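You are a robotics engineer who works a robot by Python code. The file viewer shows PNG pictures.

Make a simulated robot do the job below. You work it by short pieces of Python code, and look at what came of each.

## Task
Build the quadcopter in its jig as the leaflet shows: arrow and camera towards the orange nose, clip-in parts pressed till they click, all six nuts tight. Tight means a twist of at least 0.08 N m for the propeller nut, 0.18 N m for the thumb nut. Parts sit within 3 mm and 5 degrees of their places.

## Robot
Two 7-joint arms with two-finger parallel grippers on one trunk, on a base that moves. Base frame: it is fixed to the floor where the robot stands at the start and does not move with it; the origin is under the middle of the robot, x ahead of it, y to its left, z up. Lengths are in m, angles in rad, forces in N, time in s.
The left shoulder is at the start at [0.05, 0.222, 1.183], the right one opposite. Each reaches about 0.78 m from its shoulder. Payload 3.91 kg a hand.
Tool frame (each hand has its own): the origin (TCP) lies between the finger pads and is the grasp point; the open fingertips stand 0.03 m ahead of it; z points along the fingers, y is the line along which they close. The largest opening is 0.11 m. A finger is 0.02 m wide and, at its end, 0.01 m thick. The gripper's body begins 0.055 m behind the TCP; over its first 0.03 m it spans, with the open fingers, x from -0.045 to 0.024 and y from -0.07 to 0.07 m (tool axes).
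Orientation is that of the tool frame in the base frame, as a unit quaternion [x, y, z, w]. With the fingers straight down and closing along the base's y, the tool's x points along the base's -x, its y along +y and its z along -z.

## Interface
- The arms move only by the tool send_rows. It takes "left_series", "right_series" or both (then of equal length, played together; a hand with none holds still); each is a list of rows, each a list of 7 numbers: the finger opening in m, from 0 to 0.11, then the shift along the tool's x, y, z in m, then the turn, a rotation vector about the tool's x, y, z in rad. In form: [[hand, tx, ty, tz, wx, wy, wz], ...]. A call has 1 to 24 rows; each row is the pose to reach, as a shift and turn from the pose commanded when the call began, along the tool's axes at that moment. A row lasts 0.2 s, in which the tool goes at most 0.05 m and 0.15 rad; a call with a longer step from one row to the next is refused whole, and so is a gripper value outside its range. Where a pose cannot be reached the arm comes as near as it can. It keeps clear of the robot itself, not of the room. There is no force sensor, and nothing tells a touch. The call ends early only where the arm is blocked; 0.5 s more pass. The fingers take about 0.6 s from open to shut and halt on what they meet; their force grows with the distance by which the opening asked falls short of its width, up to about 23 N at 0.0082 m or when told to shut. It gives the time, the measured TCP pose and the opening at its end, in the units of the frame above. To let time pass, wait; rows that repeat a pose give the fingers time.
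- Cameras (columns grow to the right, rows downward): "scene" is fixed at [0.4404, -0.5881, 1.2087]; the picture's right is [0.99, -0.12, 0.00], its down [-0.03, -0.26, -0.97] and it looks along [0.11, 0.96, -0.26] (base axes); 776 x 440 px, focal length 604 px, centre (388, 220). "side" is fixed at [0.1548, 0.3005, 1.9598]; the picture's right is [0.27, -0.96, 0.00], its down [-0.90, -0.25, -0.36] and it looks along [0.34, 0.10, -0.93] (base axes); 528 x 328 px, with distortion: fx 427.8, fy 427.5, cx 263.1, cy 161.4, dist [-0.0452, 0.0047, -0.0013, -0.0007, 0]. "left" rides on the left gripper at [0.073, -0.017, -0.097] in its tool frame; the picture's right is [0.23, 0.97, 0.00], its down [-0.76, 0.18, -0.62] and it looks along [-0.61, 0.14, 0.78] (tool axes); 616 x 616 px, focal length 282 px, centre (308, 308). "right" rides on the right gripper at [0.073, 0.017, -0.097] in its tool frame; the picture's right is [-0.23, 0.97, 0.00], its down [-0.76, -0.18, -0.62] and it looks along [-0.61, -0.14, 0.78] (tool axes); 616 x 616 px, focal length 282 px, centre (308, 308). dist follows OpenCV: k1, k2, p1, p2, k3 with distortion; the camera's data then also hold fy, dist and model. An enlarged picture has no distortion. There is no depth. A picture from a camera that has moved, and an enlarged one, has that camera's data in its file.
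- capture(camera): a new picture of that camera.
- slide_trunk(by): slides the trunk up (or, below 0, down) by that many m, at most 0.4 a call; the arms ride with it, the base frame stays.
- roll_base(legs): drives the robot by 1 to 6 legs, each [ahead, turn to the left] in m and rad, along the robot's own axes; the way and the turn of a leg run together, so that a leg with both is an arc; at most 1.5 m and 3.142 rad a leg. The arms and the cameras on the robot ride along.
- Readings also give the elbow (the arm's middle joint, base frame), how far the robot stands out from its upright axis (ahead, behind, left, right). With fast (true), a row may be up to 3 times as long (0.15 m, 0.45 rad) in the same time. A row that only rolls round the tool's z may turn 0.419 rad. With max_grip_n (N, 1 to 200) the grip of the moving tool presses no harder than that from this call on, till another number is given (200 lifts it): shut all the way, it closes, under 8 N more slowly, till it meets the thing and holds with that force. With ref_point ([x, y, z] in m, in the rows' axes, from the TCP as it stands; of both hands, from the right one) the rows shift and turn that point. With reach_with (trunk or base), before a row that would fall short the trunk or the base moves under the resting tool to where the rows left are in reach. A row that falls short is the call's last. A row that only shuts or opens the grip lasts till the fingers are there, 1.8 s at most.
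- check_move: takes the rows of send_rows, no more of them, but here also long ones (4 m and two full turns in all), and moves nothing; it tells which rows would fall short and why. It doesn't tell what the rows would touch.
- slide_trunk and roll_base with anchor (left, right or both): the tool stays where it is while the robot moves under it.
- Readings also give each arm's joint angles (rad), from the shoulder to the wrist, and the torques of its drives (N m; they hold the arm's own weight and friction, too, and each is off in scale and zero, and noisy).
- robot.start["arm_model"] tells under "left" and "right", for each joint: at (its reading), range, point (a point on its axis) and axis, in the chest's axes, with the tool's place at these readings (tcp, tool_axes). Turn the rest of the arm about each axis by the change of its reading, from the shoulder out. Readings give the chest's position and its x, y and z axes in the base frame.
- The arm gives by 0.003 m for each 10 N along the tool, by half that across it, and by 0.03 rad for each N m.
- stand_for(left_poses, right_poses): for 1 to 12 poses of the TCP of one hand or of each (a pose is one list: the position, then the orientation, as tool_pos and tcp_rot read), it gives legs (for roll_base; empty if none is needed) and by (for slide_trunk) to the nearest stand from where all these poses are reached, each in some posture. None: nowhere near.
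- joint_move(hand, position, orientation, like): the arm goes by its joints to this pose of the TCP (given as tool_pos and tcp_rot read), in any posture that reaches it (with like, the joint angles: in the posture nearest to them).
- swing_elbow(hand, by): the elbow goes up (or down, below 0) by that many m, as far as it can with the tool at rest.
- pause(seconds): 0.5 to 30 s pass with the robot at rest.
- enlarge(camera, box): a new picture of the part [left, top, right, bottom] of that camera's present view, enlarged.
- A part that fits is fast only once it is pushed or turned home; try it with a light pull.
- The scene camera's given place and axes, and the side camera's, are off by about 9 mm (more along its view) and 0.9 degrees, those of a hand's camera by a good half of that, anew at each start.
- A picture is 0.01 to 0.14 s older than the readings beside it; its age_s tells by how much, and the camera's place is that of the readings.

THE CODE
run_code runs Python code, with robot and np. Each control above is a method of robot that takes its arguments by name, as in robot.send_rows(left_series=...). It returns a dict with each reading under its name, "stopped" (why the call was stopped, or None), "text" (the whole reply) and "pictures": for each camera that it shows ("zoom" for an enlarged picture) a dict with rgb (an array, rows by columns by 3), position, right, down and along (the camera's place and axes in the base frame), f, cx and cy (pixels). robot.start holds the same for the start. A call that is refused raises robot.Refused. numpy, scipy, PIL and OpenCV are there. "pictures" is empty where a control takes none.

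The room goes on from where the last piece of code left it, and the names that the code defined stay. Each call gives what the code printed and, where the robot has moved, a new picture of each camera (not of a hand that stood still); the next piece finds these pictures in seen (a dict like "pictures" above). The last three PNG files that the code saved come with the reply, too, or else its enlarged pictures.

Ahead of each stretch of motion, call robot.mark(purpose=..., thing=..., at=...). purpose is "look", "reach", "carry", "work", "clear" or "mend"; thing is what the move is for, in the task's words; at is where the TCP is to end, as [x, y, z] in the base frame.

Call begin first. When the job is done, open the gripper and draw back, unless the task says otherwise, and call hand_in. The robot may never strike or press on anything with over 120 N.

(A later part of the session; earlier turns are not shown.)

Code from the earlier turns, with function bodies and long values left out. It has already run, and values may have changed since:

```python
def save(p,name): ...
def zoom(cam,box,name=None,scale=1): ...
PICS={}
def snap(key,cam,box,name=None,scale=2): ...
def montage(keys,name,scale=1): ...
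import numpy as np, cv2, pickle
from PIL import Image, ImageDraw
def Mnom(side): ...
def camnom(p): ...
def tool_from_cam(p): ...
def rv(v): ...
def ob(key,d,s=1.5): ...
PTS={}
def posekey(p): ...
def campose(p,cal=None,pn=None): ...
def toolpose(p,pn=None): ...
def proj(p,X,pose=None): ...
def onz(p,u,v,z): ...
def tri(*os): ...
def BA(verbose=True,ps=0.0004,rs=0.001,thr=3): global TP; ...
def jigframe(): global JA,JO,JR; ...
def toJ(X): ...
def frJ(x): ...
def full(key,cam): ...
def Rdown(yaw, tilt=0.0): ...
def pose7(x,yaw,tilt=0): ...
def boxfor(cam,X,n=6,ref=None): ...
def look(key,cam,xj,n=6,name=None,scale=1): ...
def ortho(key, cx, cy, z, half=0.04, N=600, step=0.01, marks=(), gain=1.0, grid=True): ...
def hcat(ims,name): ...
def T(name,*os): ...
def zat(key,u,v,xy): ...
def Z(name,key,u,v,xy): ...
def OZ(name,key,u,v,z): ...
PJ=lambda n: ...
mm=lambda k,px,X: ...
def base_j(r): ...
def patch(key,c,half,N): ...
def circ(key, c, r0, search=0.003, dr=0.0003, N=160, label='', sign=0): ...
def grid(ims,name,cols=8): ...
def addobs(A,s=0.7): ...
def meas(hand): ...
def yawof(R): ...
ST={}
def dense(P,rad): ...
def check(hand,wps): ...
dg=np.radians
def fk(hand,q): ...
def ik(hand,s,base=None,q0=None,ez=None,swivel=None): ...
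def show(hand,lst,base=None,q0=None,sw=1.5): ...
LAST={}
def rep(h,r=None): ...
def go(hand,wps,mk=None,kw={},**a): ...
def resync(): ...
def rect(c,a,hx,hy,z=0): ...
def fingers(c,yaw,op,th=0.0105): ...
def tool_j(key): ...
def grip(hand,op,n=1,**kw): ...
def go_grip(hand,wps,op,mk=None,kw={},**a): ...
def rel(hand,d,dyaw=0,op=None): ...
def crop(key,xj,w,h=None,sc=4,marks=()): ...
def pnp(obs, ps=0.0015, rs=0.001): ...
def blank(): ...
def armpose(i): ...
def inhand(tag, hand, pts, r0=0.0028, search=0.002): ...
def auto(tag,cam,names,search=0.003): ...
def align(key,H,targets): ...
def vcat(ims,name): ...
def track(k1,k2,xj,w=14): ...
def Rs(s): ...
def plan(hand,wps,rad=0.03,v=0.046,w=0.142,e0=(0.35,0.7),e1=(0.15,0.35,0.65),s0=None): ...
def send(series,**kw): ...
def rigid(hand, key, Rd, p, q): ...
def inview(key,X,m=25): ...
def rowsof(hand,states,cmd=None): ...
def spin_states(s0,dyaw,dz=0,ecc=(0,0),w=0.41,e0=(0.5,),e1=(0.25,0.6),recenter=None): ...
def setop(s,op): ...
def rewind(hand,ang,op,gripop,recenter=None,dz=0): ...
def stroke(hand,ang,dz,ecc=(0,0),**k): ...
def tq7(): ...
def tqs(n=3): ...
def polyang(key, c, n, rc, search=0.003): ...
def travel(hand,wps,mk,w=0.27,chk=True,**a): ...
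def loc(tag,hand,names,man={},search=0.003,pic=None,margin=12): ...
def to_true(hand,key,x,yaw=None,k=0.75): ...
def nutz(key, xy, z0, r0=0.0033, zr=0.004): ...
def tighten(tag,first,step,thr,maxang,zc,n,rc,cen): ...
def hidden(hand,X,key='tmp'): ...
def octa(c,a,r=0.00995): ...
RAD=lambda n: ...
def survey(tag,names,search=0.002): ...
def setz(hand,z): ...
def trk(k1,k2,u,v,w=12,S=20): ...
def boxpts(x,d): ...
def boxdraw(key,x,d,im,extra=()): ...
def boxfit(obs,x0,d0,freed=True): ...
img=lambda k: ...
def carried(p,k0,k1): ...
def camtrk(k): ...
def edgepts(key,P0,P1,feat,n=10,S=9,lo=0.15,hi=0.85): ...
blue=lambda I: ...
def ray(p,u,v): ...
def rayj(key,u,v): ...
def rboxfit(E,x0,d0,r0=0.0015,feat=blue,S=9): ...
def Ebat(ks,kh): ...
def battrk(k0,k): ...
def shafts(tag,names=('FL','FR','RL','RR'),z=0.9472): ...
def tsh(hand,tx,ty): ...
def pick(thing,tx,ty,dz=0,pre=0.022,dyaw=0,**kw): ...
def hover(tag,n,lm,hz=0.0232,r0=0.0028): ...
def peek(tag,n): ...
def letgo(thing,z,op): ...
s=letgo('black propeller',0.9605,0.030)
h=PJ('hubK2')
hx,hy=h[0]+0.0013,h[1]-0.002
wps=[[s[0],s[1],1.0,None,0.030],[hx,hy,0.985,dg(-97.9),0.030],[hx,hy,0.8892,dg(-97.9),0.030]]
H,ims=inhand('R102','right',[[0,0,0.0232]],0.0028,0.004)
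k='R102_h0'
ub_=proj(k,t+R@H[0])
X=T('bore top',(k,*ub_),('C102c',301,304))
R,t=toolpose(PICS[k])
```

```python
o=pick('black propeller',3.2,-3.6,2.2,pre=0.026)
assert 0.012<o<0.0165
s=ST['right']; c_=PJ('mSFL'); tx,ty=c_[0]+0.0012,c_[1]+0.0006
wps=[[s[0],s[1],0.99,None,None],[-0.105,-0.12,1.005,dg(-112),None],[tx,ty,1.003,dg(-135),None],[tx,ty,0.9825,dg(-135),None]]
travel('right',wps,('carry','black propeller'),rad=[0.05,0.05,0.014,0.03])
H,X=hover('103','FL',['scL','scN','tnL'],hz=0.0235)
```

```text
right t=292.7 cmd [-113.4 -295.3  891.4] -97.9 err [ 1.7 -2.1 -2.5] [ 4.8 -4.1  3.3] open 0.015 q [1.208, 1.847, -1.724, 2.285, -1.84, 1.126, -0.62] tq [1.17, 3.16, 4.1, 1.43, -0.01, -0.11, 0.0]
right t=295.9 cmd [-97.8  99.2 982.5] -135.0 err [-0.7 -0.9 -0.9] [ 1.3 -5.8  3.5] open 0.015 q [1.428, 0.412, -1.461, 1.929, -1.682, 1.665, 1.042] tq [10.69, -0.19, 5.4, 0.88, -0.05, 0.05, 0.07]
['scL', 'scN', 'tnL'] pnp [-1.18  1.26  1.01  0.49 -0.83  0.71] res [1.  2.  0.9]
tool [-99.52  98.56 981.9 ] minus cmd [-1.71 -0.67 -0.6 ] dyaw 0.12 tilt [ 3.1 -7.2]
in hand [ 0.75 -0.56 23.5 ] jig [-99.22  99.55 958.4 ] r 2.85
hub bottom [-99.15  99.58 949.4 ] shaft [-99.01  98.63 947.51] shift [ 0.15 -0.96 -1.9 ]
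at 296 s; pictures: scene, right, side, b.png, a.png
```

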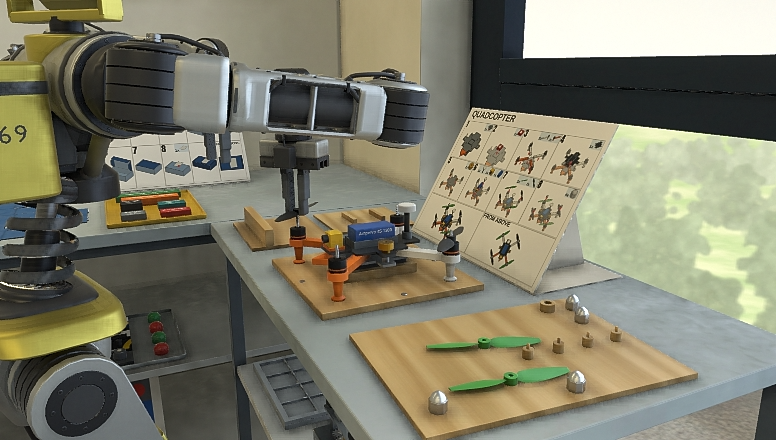

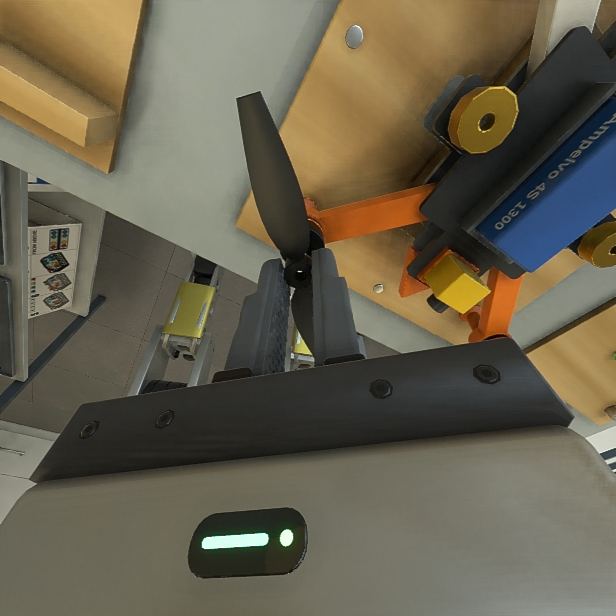

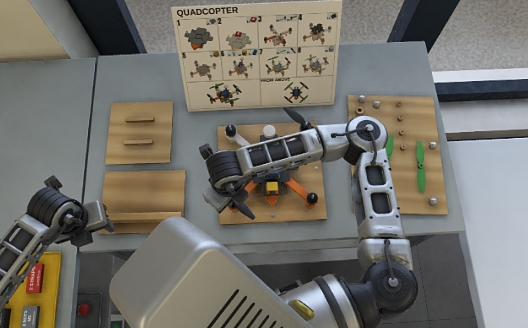

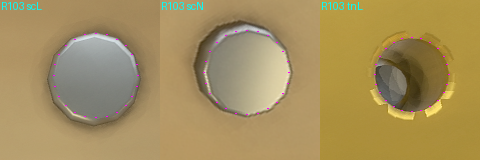

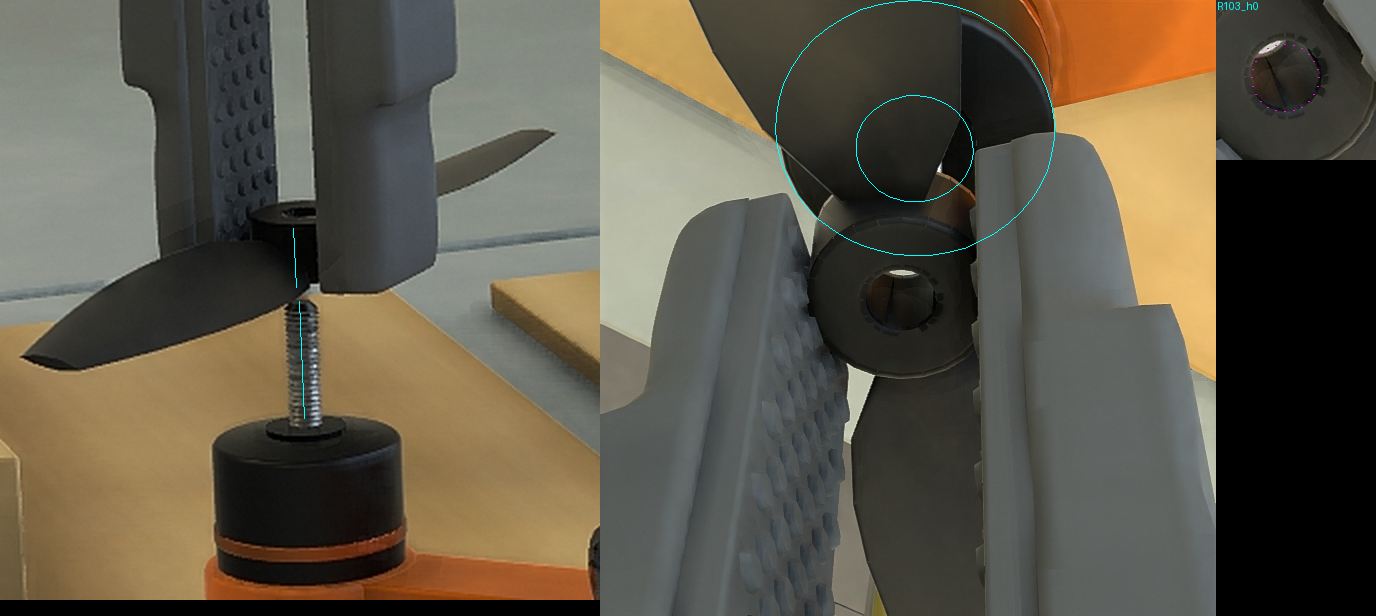

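```python
def boreshift(tag,n,H,bore,tip=None,hh=0.009):
    k='R%s_h0'%tag; R,t=toolpose(PICS[k]); ub_=proj(k,t+R@H); c_=PJ('mS'+n); crop('C'+tag,c_,300,300,2); kc='C%sc'%tag
    X=T('bore top',(k,*ub_),(kc,*bore)); Ht=R.T@(frJ(X)-t); print('in tool',(Ht*1000).round(2))
    B=toJ(t+R@(Ht+[0,0,hh]))
    if tip is not None:
        a,d=rayj(kc,*tip); e=a+d*((c_-a)@d)-c_; print('shaft correction',(e*1000).round(2)); c_=c_+[e[0],e[1],0]
    print('bottom',(B*1000).round(2),'shift',((c_-B)*1000).round(2)); return (c_-B)*1000,Ht
d,Ht=boreshift('103','FL',H,(300,212),(302,301))
```

```text
bore top [-97.9 100.2 960.7] [0.0, 0.0]
in tool [ 2.16 -0.14 21.19]
shaft correction [ 0.28 -0.05  0.12]
bottom [-97.87 100.28 951.72] shift [-0.85 -1.7  -4.22]
at 296 s; pictures: none, as the robot has not moved
```

```python
full('R103f','right')
X=T('far tip',('R103f',248,94),('C103c',541,132)); hubc=np.array([-0.0979,0.1002,0.9562]); v_=X-hubc; print('blade heading',np.degrees(np.arctan2(v_[1],v_[0])).round(1),'rise',np.degrees(np.arcsin(v_[2]/np.linalg.norm(v_))).round(1))
go('right',[rel('right',[-0.7,-1.4,-3.0])],('carry','black propeller'),v=0.003)
H,X=hover('104','FL',['scL','scN','tnL'],hz=0.0212)
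```

```text
far tip [-43.7 152.6 956.8] [0.86, 0.86]
blade heading 44.0 rise 0.4
right t=296.7 cmd [-98.5  97.8 979.5] -135.0 err [-0.2 -0.5  0.8] [ 3.3 -5.4  3.5] open 0.015 q [1.424, 0.415, -1.463, 1.934, -1.686, 1.663, 1.044] tq [10.91, 0.28, 5.83, 0.59, -0.02, 0.08, 0.02]
['scL', 'scN', 'tnL'] pnp [-1.32  0.34  0.05  0.87 -1.49 -0.28] res [1.7 1.2 1.3]
tool [-100.41   97.59  980.  ] minus cmd [-1.91 -0.23  0.5 ] dyaw 0.17 tilt [ 2.3 -7.6]
in hand [ 2.1  -0.13 21.21] jig [-98.86  99.22 958.8 ] r 2.82
hub bottom [-98.8   99.24 949.8 ] shaft [-99.01  98.63 947.51] shift [-0.21 -0.62 -2.3 ]
at 297 s; pictures: scene, side, b.png, a.png
```

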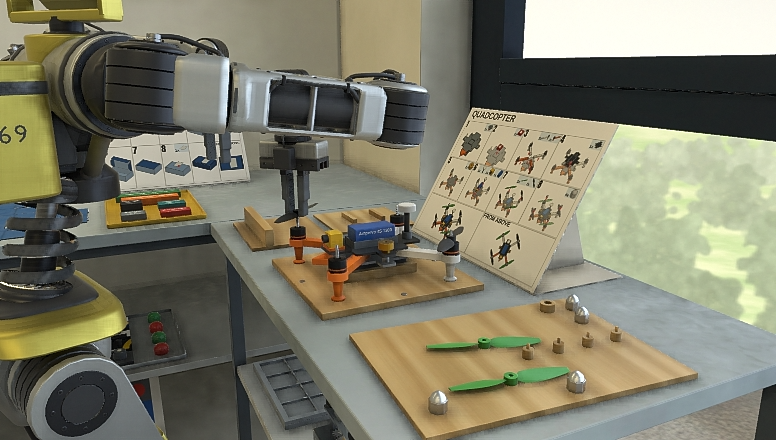

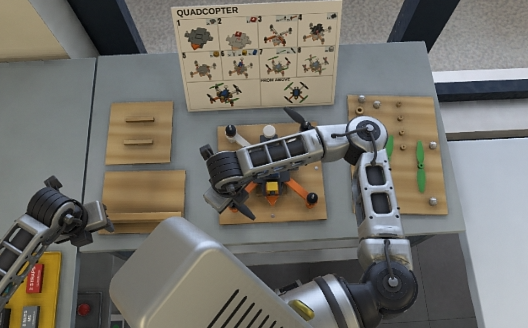

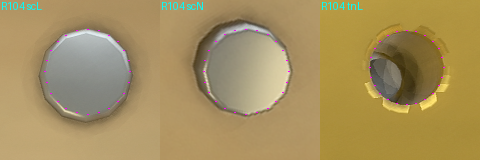

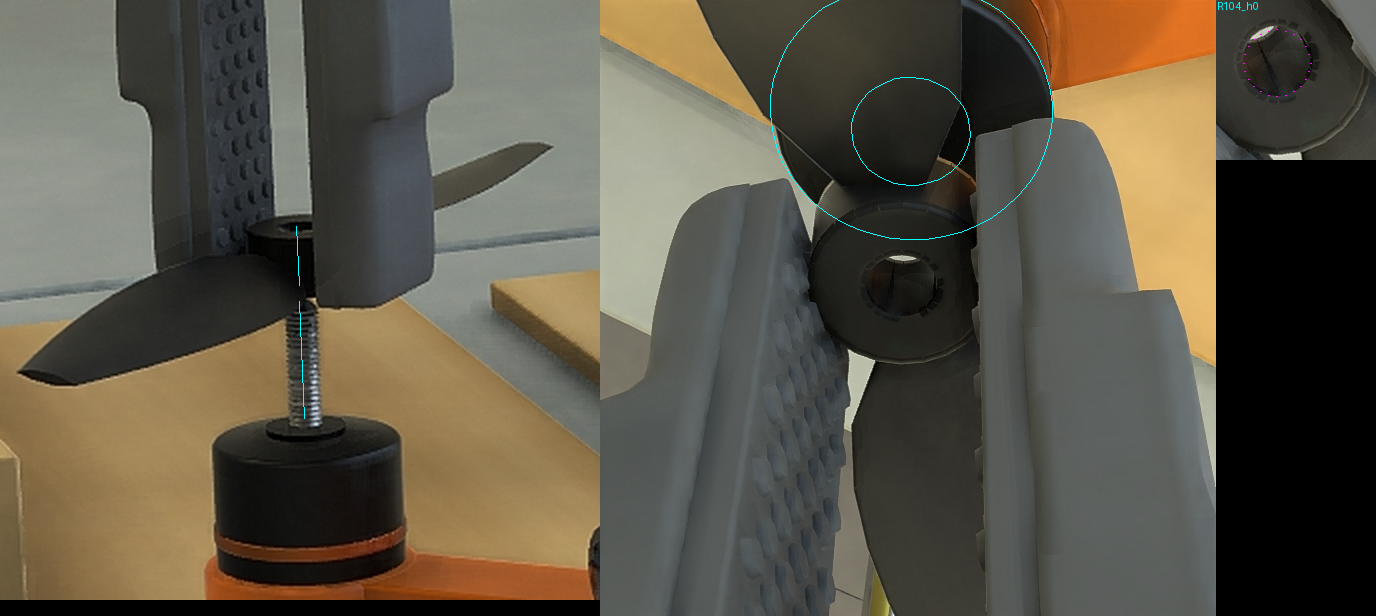

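```python
def errz(): return (toJ(np.array(LAST['r']['right_tool_pos']))-ST['right'][:3])[2]*1000
go('right',[rel('right',[0.1,-0.6,-1.0]),rel('right',[0.1,-0.6,-7.0])],('carry','black propeller'),v=0.003,rad=0.0005)
peek('105','FL')
if errz()<2.8:
    go('right',[setz('right',0.9558)],('carry','black propeller'),v=0.007); peek('106','FL')
```

```text
right t=298.3 cmd [-98.4  97.2 972.5] -135.0 err [-1.1 -2.1 -0. ] [ 1.3 -5.8  6.2] open 0.015 q [1.41, 0.422, -1.473, 1.937, -1.702, 1.651, 1.04] tq [11.11, 0.72, 5.78, 0.51, -0.22, 0.12, -0.02]
right t=299.6 cmd [-98.4  97.2 955.8] -135.0 err [-1.2 -1.   2.9] [ 1.3 -5.8  6.2] open 0.015 q [1.388, 0.419, -1.494, 1.929, -1.735, 1.628, 1.035] tq [8.97, -0.13, 4.63, 0.2, -0.2, -0.12, -0.03]
at 300 s; pictures: scene, right, side, a.png
```

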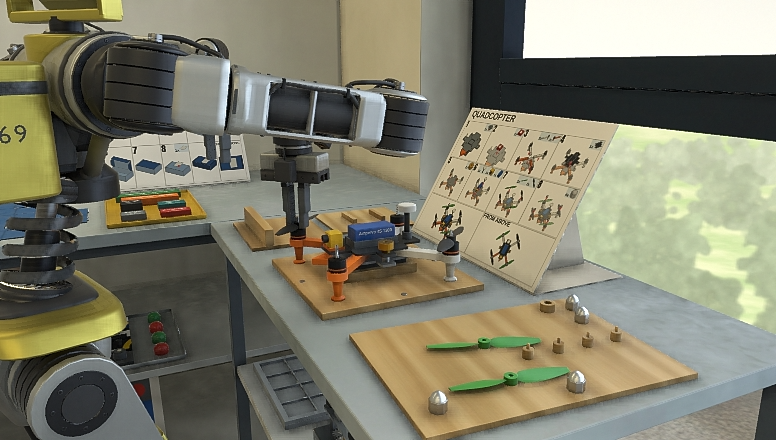

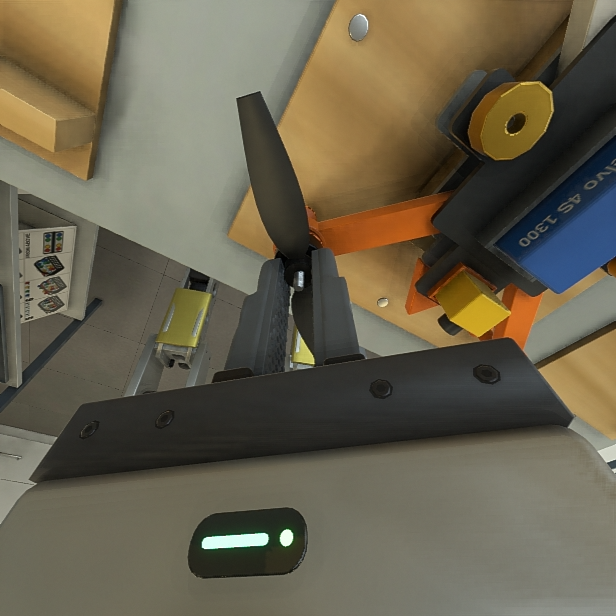

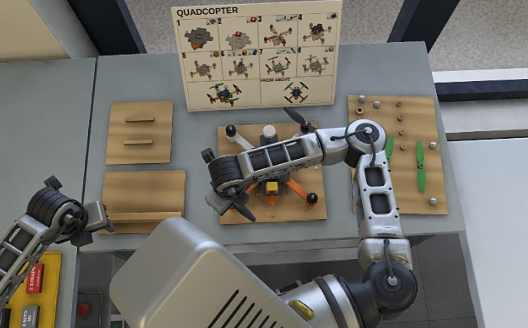

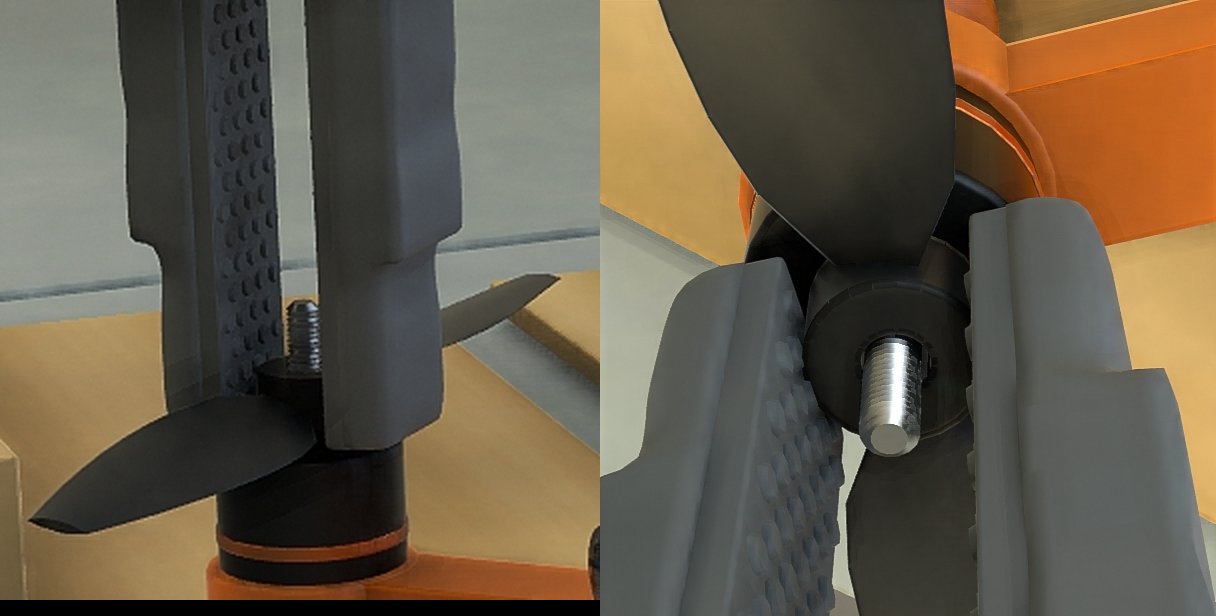

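```python
s=letgo('black propeller',0.9590,0.030)
h=PJ('hubG1'); hx,hy=h[0],h[1]-0.0005
wps=[[s[0],s[1],1.003,None,0.030],[-0.03,-0.12,1.003,dg(-175),0.032],[hx,hy,0.98,dg(-198.1),0.032],[hx,hy,0.8905,dg(-198.1),0.032]]
travel('right',wps,('reach','green propeller'),rad=[0.016,0.05,0.05,0.03])
look('C107b','scene',PJ('mSFL'),6)
look('C107','scene',h,6)
A=loc('R107','right',['hubG1','hubG2','peg2','peg3','peg4'],pic='b.png',search=0.003)
R,t=toolpose(PICS['R107_0']); ht=R.T@(PTS['hubG1']-t)*1000; print('hub in tool',ht.round(2))
hcat([crop('C107',h,300,300,2),crop('C107b',PJ('mSFL'),300,300,2)],'a.png')
```

```text
right t=300.7 cmd [-98.4  97.2 959. ] -135.0 err [-1.8 -1.3  2.6] [ 1.3 -5.8  6.2] open 0.0297 q [1.391, 0.417, -1.492, 1.93, -1.731, 1.632, 1.04] tq [11.29, 0.21, 5.82, 0.87, -0.01, 0.01, 0.02]
right t=304.1 cmd [  14.6 -322.3  890.5] -198.1 err [-1.6  0.4 -0.1] [  5.  -10.1   5.1] open 0.0308 q [1.117, 1.569, -1.461, 1.801, -1.655, 1.227, 0.887] tq [5.28, 4.94, 5.57, 0.02, 0.0, -0.08, 0.05]
['hubG1', 'hubG2', 'peg3', 'peg4'] pnp [-3.5   0.61 -1.69 -0.    1.13  3.51] res [9.6 6.  2.  7.5]
tool [  11.08 -321.75  888.37] minus cmd [-3.54  0.58 -2.13] dyaw 0.21 tilt [ 4.9 -8.6]
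hub in tool [ 3.25 -0.85 21.56]
at 304 s; pictures: scene, right, side, b.png, a.png
```

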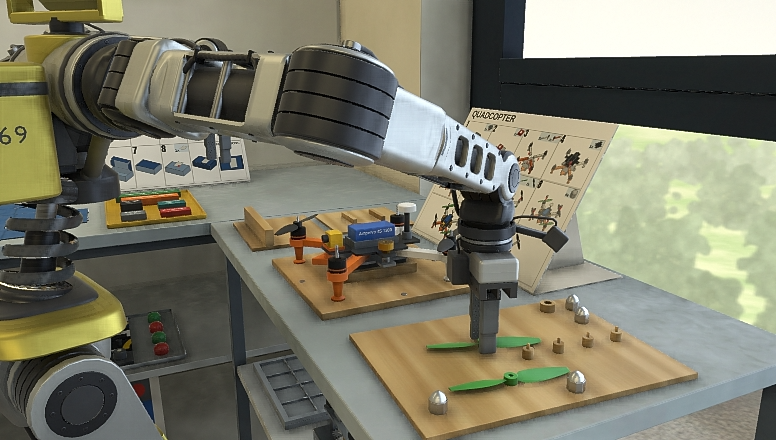

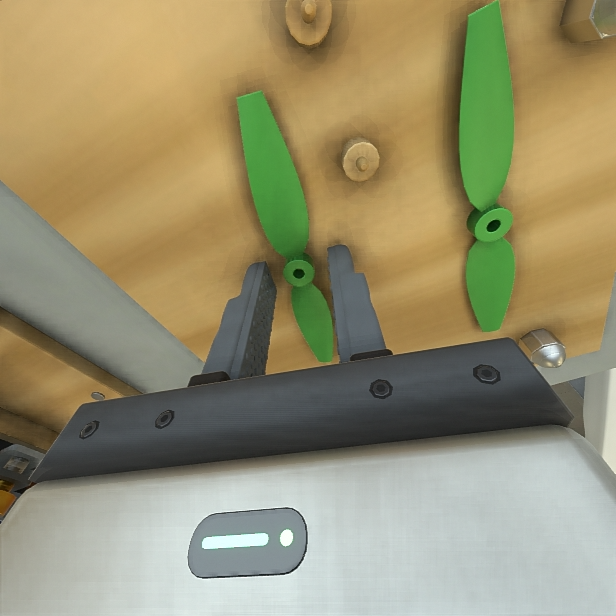

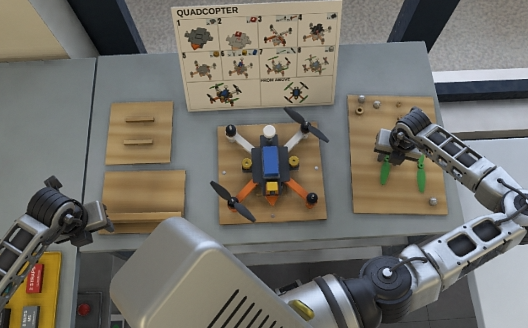

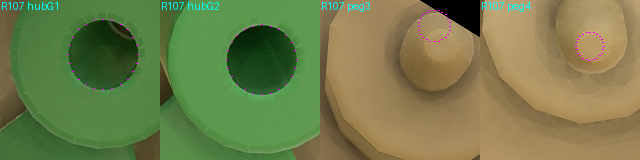

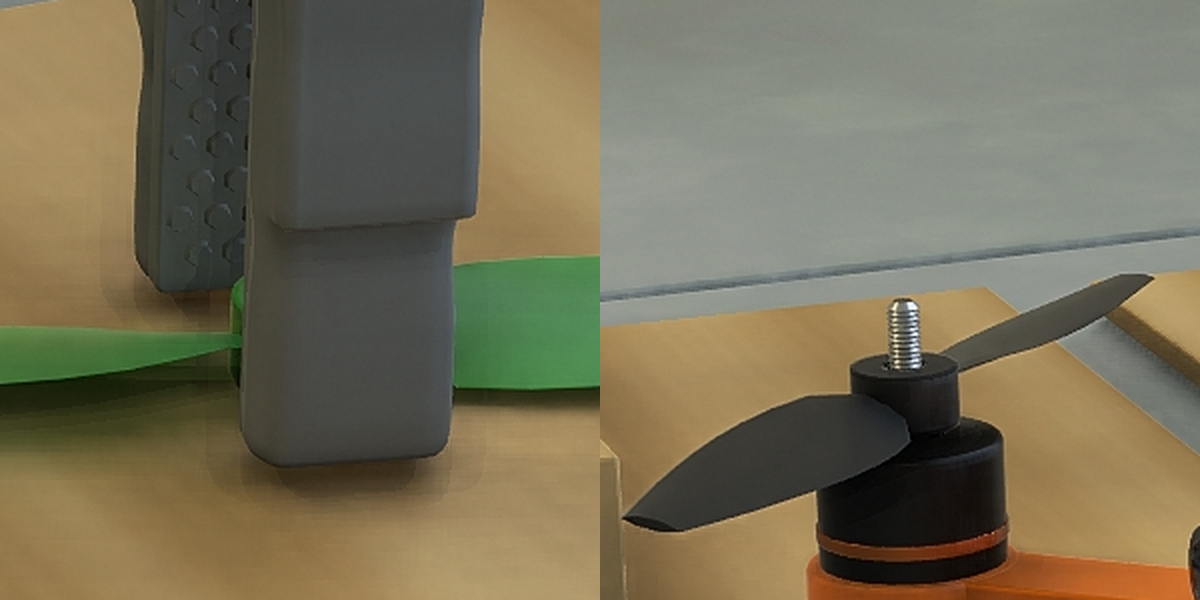

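```python
A=loc('R107','right',['hubG1','hubG2'],search=0.004)
R,t=toolpose(PICS['R107_0']); ht=R.T@(PTS['hubG1']-t)*1000; print('hub in tool',ht.round(2))
assert abs(ht[0])<5 and abs(ht[1])<3
o=pick('green propeller',0.7*ht[0],0.7*ht[1],float(np.clip(22.5-ht[2],0,1.5)),pre=0.024)
assert 0.012<o<0.0165
A=loc('R108','right',['hubG2','hubG1'],search=0.004)
R,t=toolpose(PICS['R108_0']); ht=R.T@(PTS['hubG1']-t)*1000; print('hub in tool',ht.round(2))
s=ST['right']; c_=PJ('mSRL'); tx,ty=c_[0]+0.0015,c_[1]+0.0010
wps=[[s[0],s[1],0.995,None,None],[0.045,-0.14,1.022,dg(-208),None],[tx,ty,1.022,dg(-225),None],[tx,ty,0.9830,dg(-225),None]]
print(check('right',wps))
travel('right',wps,('carry','green propeller'),rad=[0.05,0.05,0.016,0.03])
H,X=hover('109','RL',['scL','scF','scN','tnL'],hz=ht[2]/1000)
```

```text
['hubG1', 'hubG2'] pnp [-2.45  1.13  0.07  0.8   0.07  1.51] res [1.7 1.3]
tool [  12.24 -321.6   890.13] minus cmd [-2.38  0.73 -0.37] dyaw 0.09 tilt [ 5.3 -9.9]
hub in tool [ 2.15 -0.33 23.31]
right t=304.7 cmd [  16.1 -322.6  890.5] -198.1 err [-0.3  0.5 -1.1] [  5.  -10.1   5.1] open 0.0148 q [1.117, 1.56, -1.459, 1.791, -1.653, 1.23, 0.881] tq [5.66, 4.85, 5.08, 0.44, -0.07, 0.0, 0.02]
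['hubG2', 'hubG1'] pnp [-3.13 -0.65 -1.55 -1.35 -0.06 -8.36] res [ 3.9 19.8]
tool [  14.61 -322.53  887.37] minus cmd [-1.51  0.05 -3.13] dyaw -0.3 tilt [  3.7 -10.4]
hub in tool [-0.4  -0.53 20.53]
(6, 'every row is in reach')
right t=308.1 cmd [100.4  99.8 983. ] -225.0 err [-1.9 -3.3  1. ] [ 4.  -4.9  4.9] open 0.0148 q [1.47, 0.311, -1.422, 1.117, -1.712, 1.63, 1.902] tq [14.72, 1.09, 4.83, 0.98, 0.04, 0.12, -0.02]
['scL', 'scF', 'scN', 'tnL'] pnp [-1.77  1.77  1.41 -3.01 -0.16  6.53] res [ 5.1  0.8 34.6  2.4]
tool [ 97.1   98.63 983.8 ] minus cmd [-3.34 -1.17  0.8 ] dyaw 0.44 tilt [ 1.1 -3.1]
in hand [ 2.66  0.44 20.53] jig [ 98.75  96.47 963.27] r 2.92
hub bottom [ 98.78  96.48 954.27] shaft [ 98.94  98.8  947.81] shift [ 0.16  2.32 -6.46]
at 308 s; pictures: scene, right, side, b.png, a.png
```

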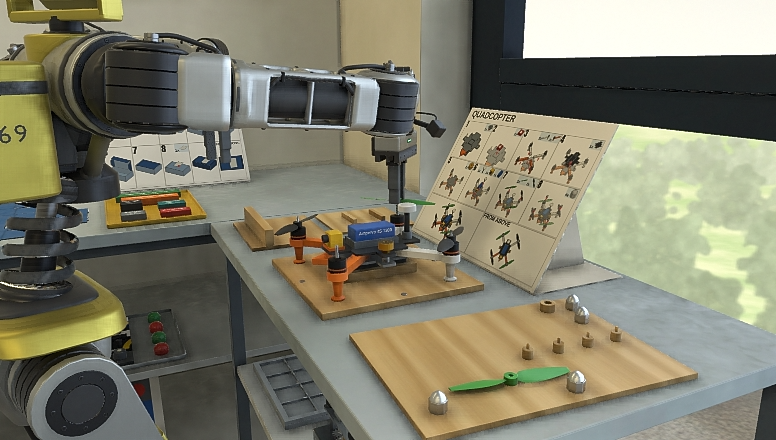

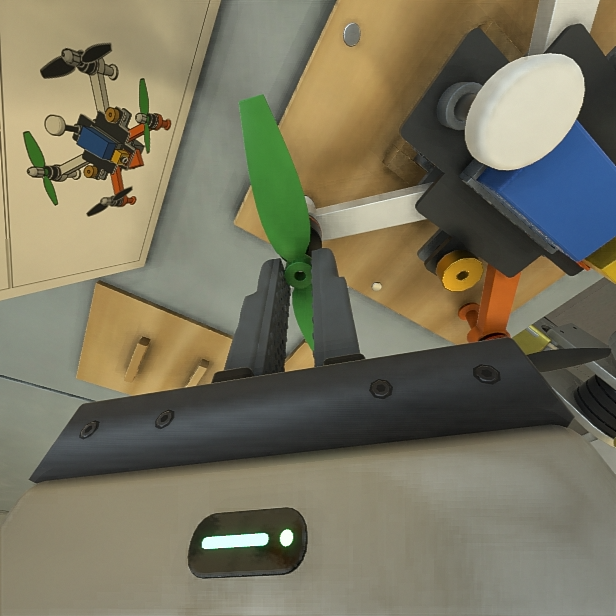

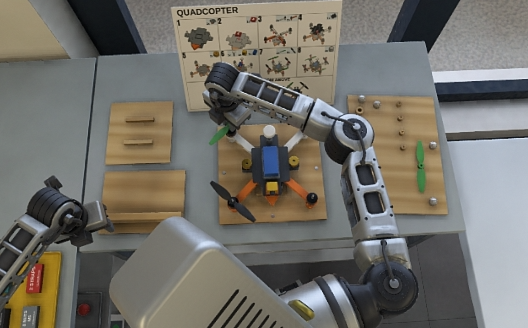

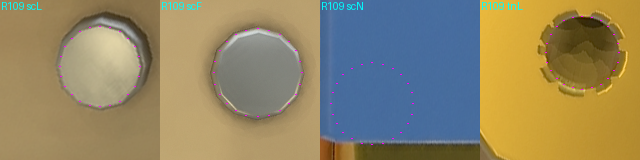

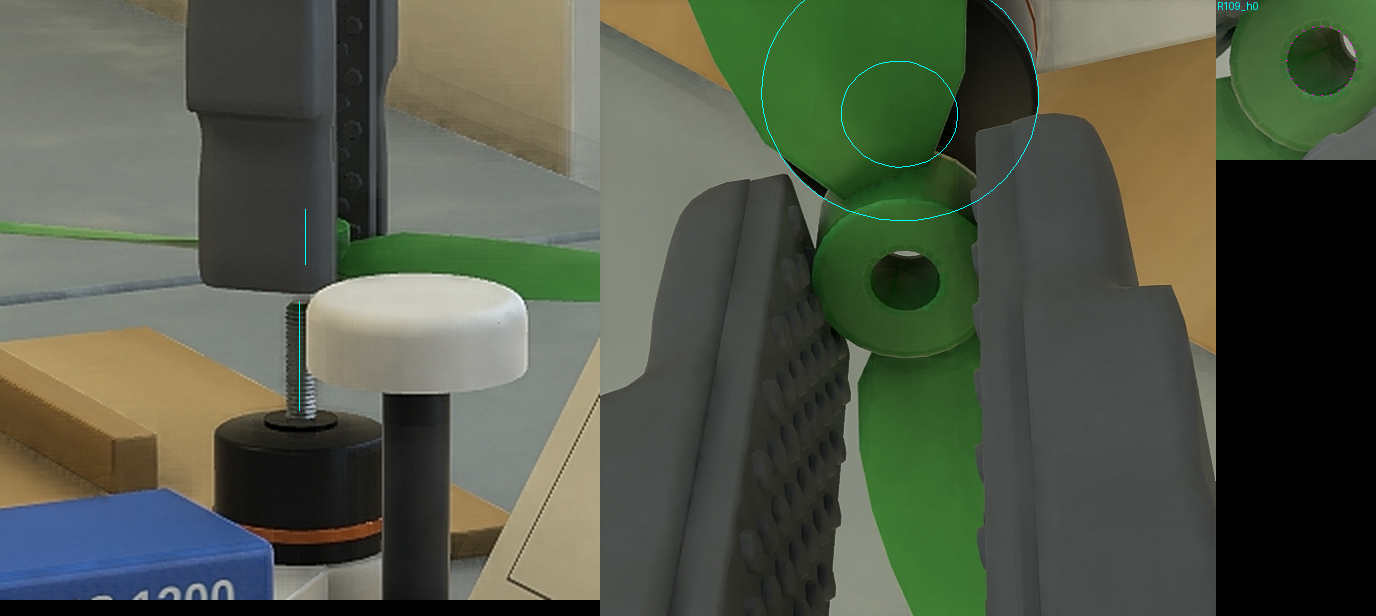

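```python
A=loc('R109','right',['scL','scF','tnL'])
H,ims=inhand('R109','right',[[0,0,0.023]],0.0028,0.003)
c_=PJ('mSRL'); print('hub radius in px',np.linalg.norm(proj('C109c',frJ(c_+[0.0072,-0.0022,0]))-proj('C109c',frJ(c_))))
d,Ht=boreshift('109','RL',H[0],(302.5,226),(300.5,301))
k='R109_h0'; th=np.linspace(0,2*np.pi,49); I=img(k); D=ImageDraw.Draw(I)
snap('R109m','right',[250,195,353,298],None,1); I=img('R109m'); D=ImageDraw.Draw(I)
for r_,z_ in((0.014,0.9262),(0.014,0.9135)): D.line([tuple(x-.5) for x in proj('R109m',frJ(np.c_[c_[0]+r_*np.cos(th),c_[1]+r_*np.sin(th),0*th+z_]))],fill=(0,255,255))
I.save('a.png')
```

```text
['scL', 'scF', 'tnL'] pnp [-1.5   1.53  1.59  0.36 -0.39  1.47] res [3.  1.  2.2]
tool [ 97.28  98.31 983.99] minus cmd [-3.16 -1.49  0.99] dyaw 0.15 tilt [ 4.2 -4.5]
in hand [ 1.14  0.   23.  ] jig [ 98.19  97.6  960.99] r 2.99
hub radius in px 46.69856905580051
bore top [ 98.4  97.5 960.6] [0.35, 0.35]
in tool [ 1.32 -0.09 23.37]
shaft correction [0.04 0.01 0.11]
bottom [ 98.43  97.58 951.62] shift [ 0.56  1.23 -3.81]
at 308 s; pictures: a.png
```

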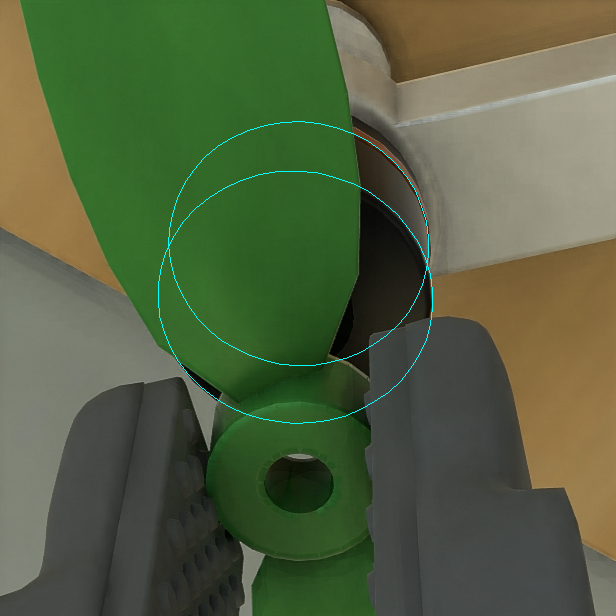

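```python
def remeasure(tag,n,lm,Ht,hh=0.009):
    loc('R'+tag,'right',lm); R,t=toolpose(PICS['R%s_0'%tag]); B=toJ(t+R@(Ht+[0,0,hh])); d=(PJ('mS'+n)-B)*1000; print('shift',d.round(2)); return d
go('right',[rel('right',[0.45,1.0,-2.3])],('carry','green propeller'),v=0.003)
d=remeasure('110','RL',['scL','scF','tnL'],Ht)
assert np.abs(d[:2]).max()<1.2
zseat=ST['right'][2]+d[2]/1000-0.0190
go('right',[rel('right',[0.8*d[0],0.8*d[1],-0.6]),rel('right',[0.8*d[0],0.8*d[1],d[2]-4.5])],('carry','green propeller'),v=0.003,rad=0.0004)
peek('111','RL')
if errz()<2.8:
    go('right',[setz('right',zseat-0.0028)],('carry','green propeller'),v=0.007); peek('112','RL')
print(zseat)
```

```text
right t=308.9 cmd [100.9 100.8 980.7] -225.0 err [-2.2 -0.7  1.7] [ 3.4 -2.1  4.9] open 0.0148 q [1.468, 0.302, -1.422, 1.101, -1.712, 1.627, 1.897] tq [15.07, 0.09, 4.94, 1.15, 0.03, -0.05, -0.01]
['scL', 'scF', 'tnL'] pnp [-2.94  1.57  0.69 -0.22 -0.46  0.02] res [2.8 0.3 1.1]
tool [ 98.76 100.19 982.4 ] minus cmd [-2.13 -0.61  1.7 ] dyaw 0.15 tilt [ 2.3 -1.7]
shift [-0.87 -0.59 -2.22]
right t=310.2 cmd [100.2 100.3 974. ] -225.0 err [-1.6 -1.2  2.6] [ 3.4 -2.1  4.9] open 0.0148 q [1.457, 0.302, -1.428, 1.103, -1.719, 1.616, 1.897] tq [14.78, 0.31, 4.99, 1.21, -0.01, 0.05, -0.02]
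right t=311.6 cmd [100.2 100.3 956.7] -225.0 err [-1.6 -0.8  3.8] [ 4.  -4.9  4.9] open 0.0148 q [1.433, 0.298, -1.438, 1.094, -1.733, 1.588, 1.895] tq [12.64, -0.54, 4.57, 0.51, 0.01, -0.09, 0.01]
0.9594754102541865
at 312 s; pictures: scene, right, side, a.png
```

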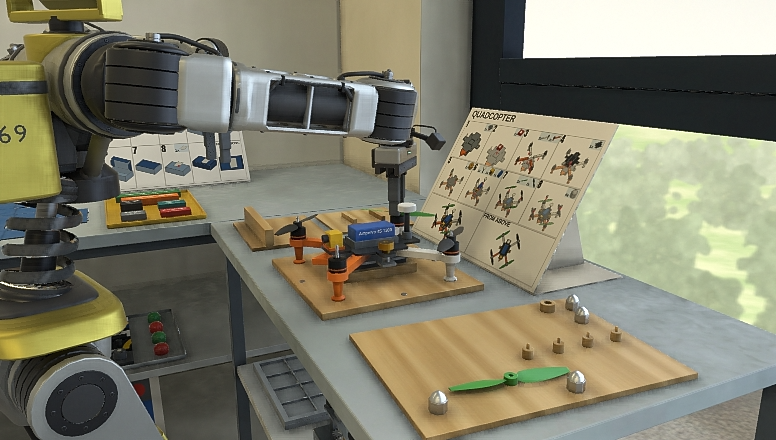

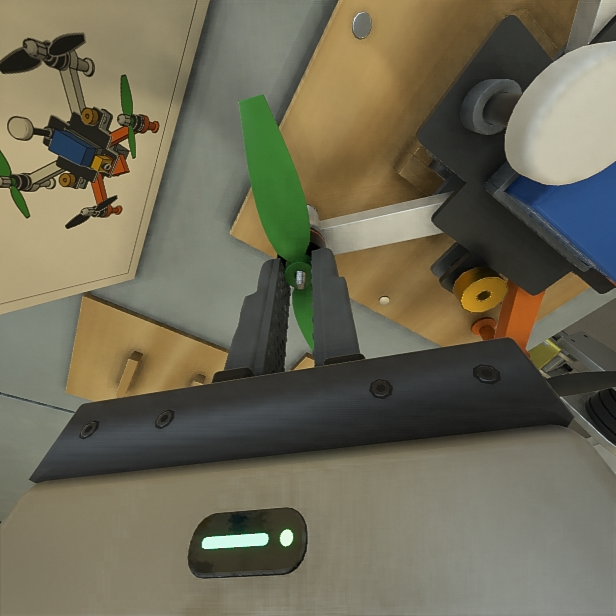

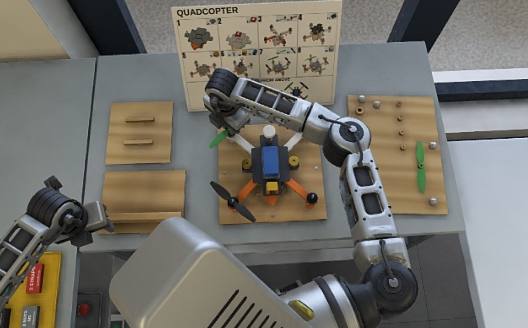

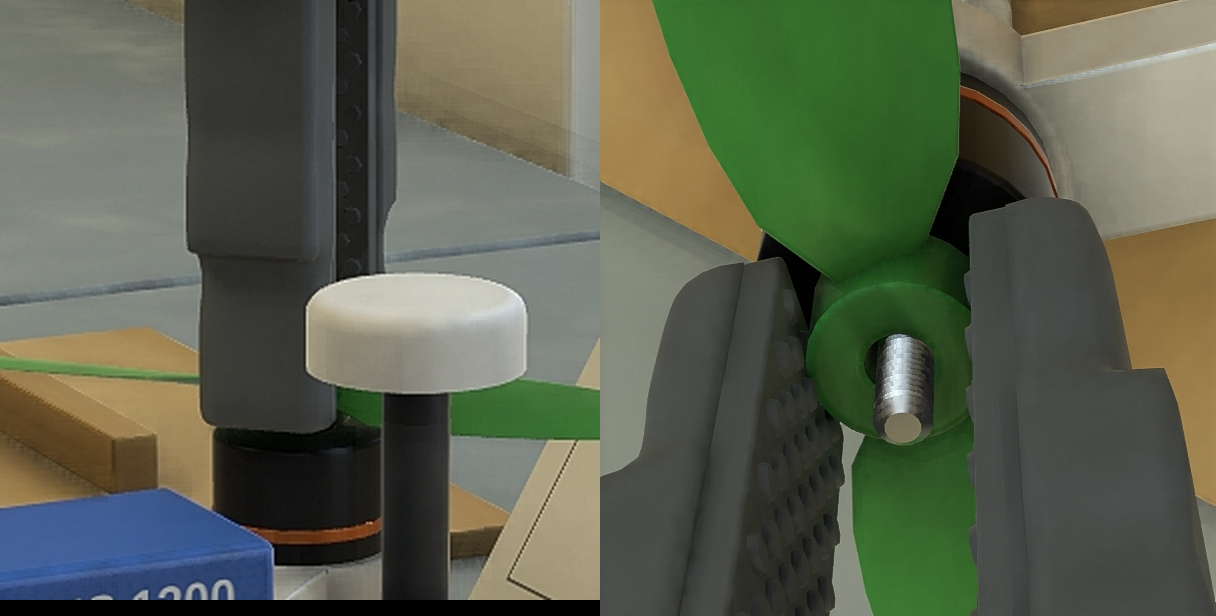

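```python
s=letgo('green propeller',0.9592,0.030)
h=PJ('hubG2'); hx,hy=h[0]+0.0018,h[1]-0.0005
wps=[[s[0],s[1],1.020,None,0.030],[0.045,-0.14,1.018,dg(-205),0.032],[hx,hy,0.985,dg(-188.4),0.032],[hx,hy,0.8908,dg(-188.4),0.032]]
travel('right',wps,('reach','green propeller'),rad=[0.022,0.05,0.05,0.03])
look('C113b','scene',PJ('mSRL'),6)
look('C113','scene',h,6)
H,ims=inhand('R113','right',[[0,0,0.0235]],0.0028,0.005)
shafts('113',('FR',))
hcat([crop('C113',h,300,300,2),crop('C113b',PJ('mSRL'),300,300,2),Image.open('a.png').resize((300,600))]+ims,'a.png')
```

```text
right t=312.4 cmd [100.2 100.3 959.2] -225.0 err [-0.7 -1.6  1.1] [ 4.  -4.9  4.9] open 0.03 q [1.433, 0.298, -1.438, 1.094, -1.733, 1.587, 1.894] tq [14.97, 0.73, 5.11, 0.66, 0.11, 0.16, -0.03]
right t=316.4 cmd [  -7.5 -411.2  890.8] -188.4 err [-1.3  0.6 -0. ] [ 0.5 -6.3  2. ] open 0.0319 q [1.164, 1.731, -1.567, 1.696, -1.555, 1.162, 0.435] tq [2.92, 4.92, 5.25, -0.12, -0.04, -0.06, -0.02]
in hand [ 0.83  0.77 23.5 ] jig [  -7.74 -413.3   867.41] r 2.93
at 316 s; pictures: scene, right, side, a.png
```

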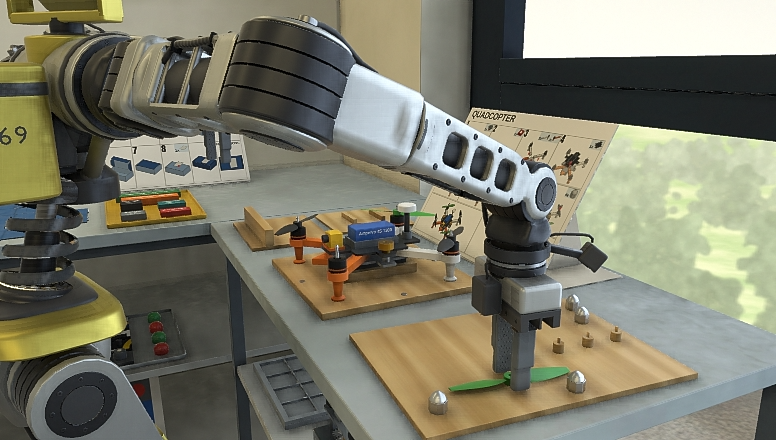

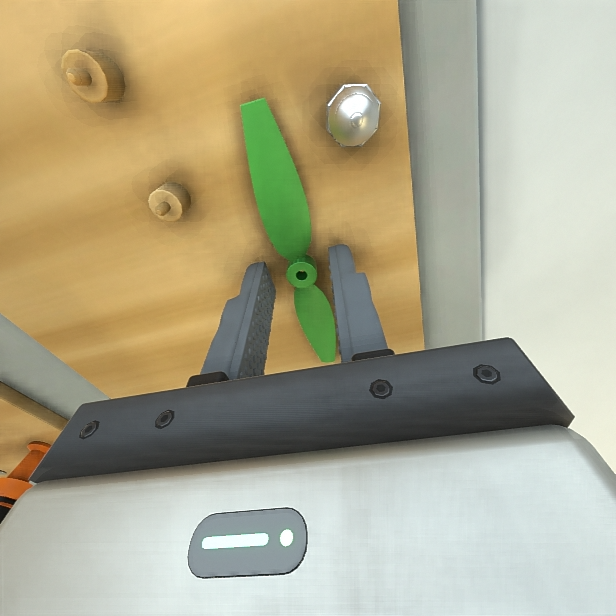

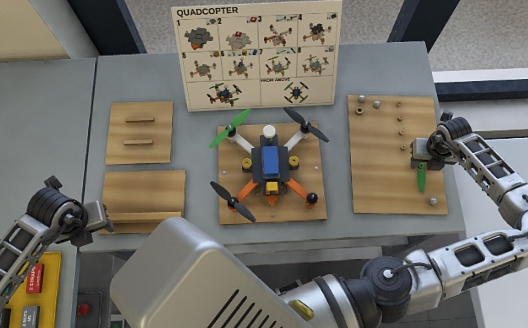

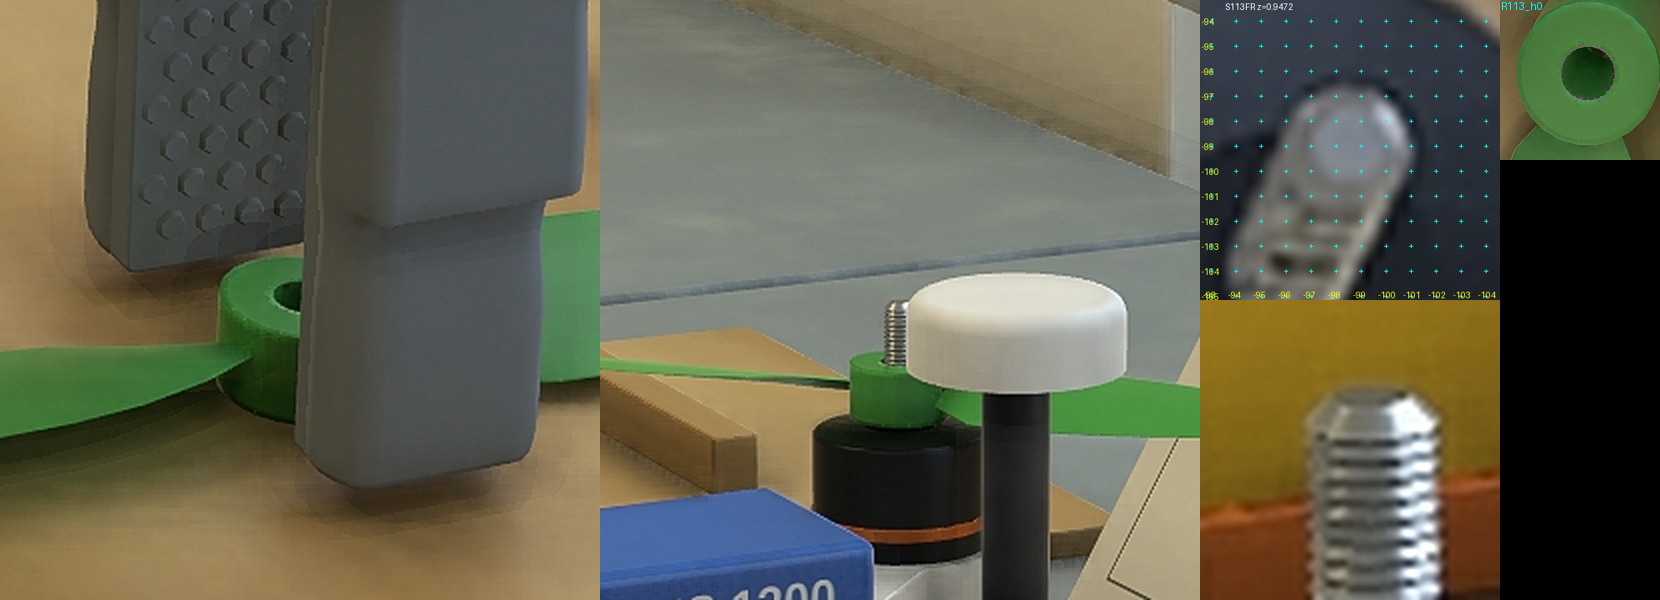

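```python
A=loc('R113','right',['hubG2'],search=0.004)
snap('R113n','right',[302,64,405,167],None,1); look('C113n','scene',[0.047,-0.453,0.87],6)
look('S113n4','side',[-0.110,-0.423,0.87],6); look('C113n4','scene',[-0.110,-0.423,0.87],6)
o=pick('green propeller',0.4,0.5,0,pre=0.024)
assert 0.012<o<0.0165
s=ST['right']; c_=np.array([-0.0989,-0.0985,0.9476]); PTS['mSFR']=frJ(c_); tx,ty=c_[0]+0.0015,c_[1]+0.0015
wps=[[s[0],s[1],0.975,None,None],[-0.07,-0.2,1.003,dg(-213),None],[tx,ty,1.003,dg(-225),None],[tx,ty,0.9825,dg(-225),None]]
travel('right',wps,('carry','green propeller'),rad=[0.05,0.05,0.014,0.03])
H,X=hover('114','FR',['scR','tnR','peg4','peg3'],hz=0.0235)
```

```text
['hubG2'] pnp [-1.4   1.85  0.93  0.02  0.01 -0.  ] res [0.1]
tool [  -9.28 -410.24  891.83] minus cmd [-1.76  0.96  1.03] dyaw -0.02 tilt [ 1.  -4.6]
right t=317.4 cmd [  -7.2 -411.8  890.8] -188.4 err [-1.3  1.1  0.5] [ 2.5 -6.8  4.2] open 0.015 q [1.164, 1.73, -1.566, 1.695, -1.555, 1.162, 0.433] tq [3.26, 5.32, 5.28, 0.23, 0.06, 0.07, 0.02]
right t=320.3 cmd [-97.4 -97.  982.5] -225.0 err [-1.4 -3.7  0.6] [-0.9 -8.9  4.9] open 0.015 q [1.328, 1.161, -1.365, 2.379, -1.658, 1.628, 2.314] tq [7.03, 1.78, 4.16, 0.86, 0.0, 0.06, -0.02]
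['scR', 'tnR'] pnp [-1.26  0.25  0.1  -0.15 -2.61  2.18] res [2.9 2.3]
tool [-98.39 -99.12 982.29] minus cmd [-0.99 -2.12 -0.21] dyaw 0.36 tilt [ -1.2 -10. ]
in hand [-0.02  0.26 23.5 ] jig [-98.35 -99.31 958.79] r 2.94
hub bottom [-98.26 -99.32 949.79] shaft [-98.9 -98.5 947.6] shift [-0.64  0.82 -2.19]
at 320 s; pictures: scene, right, side, b.png, a.png
```

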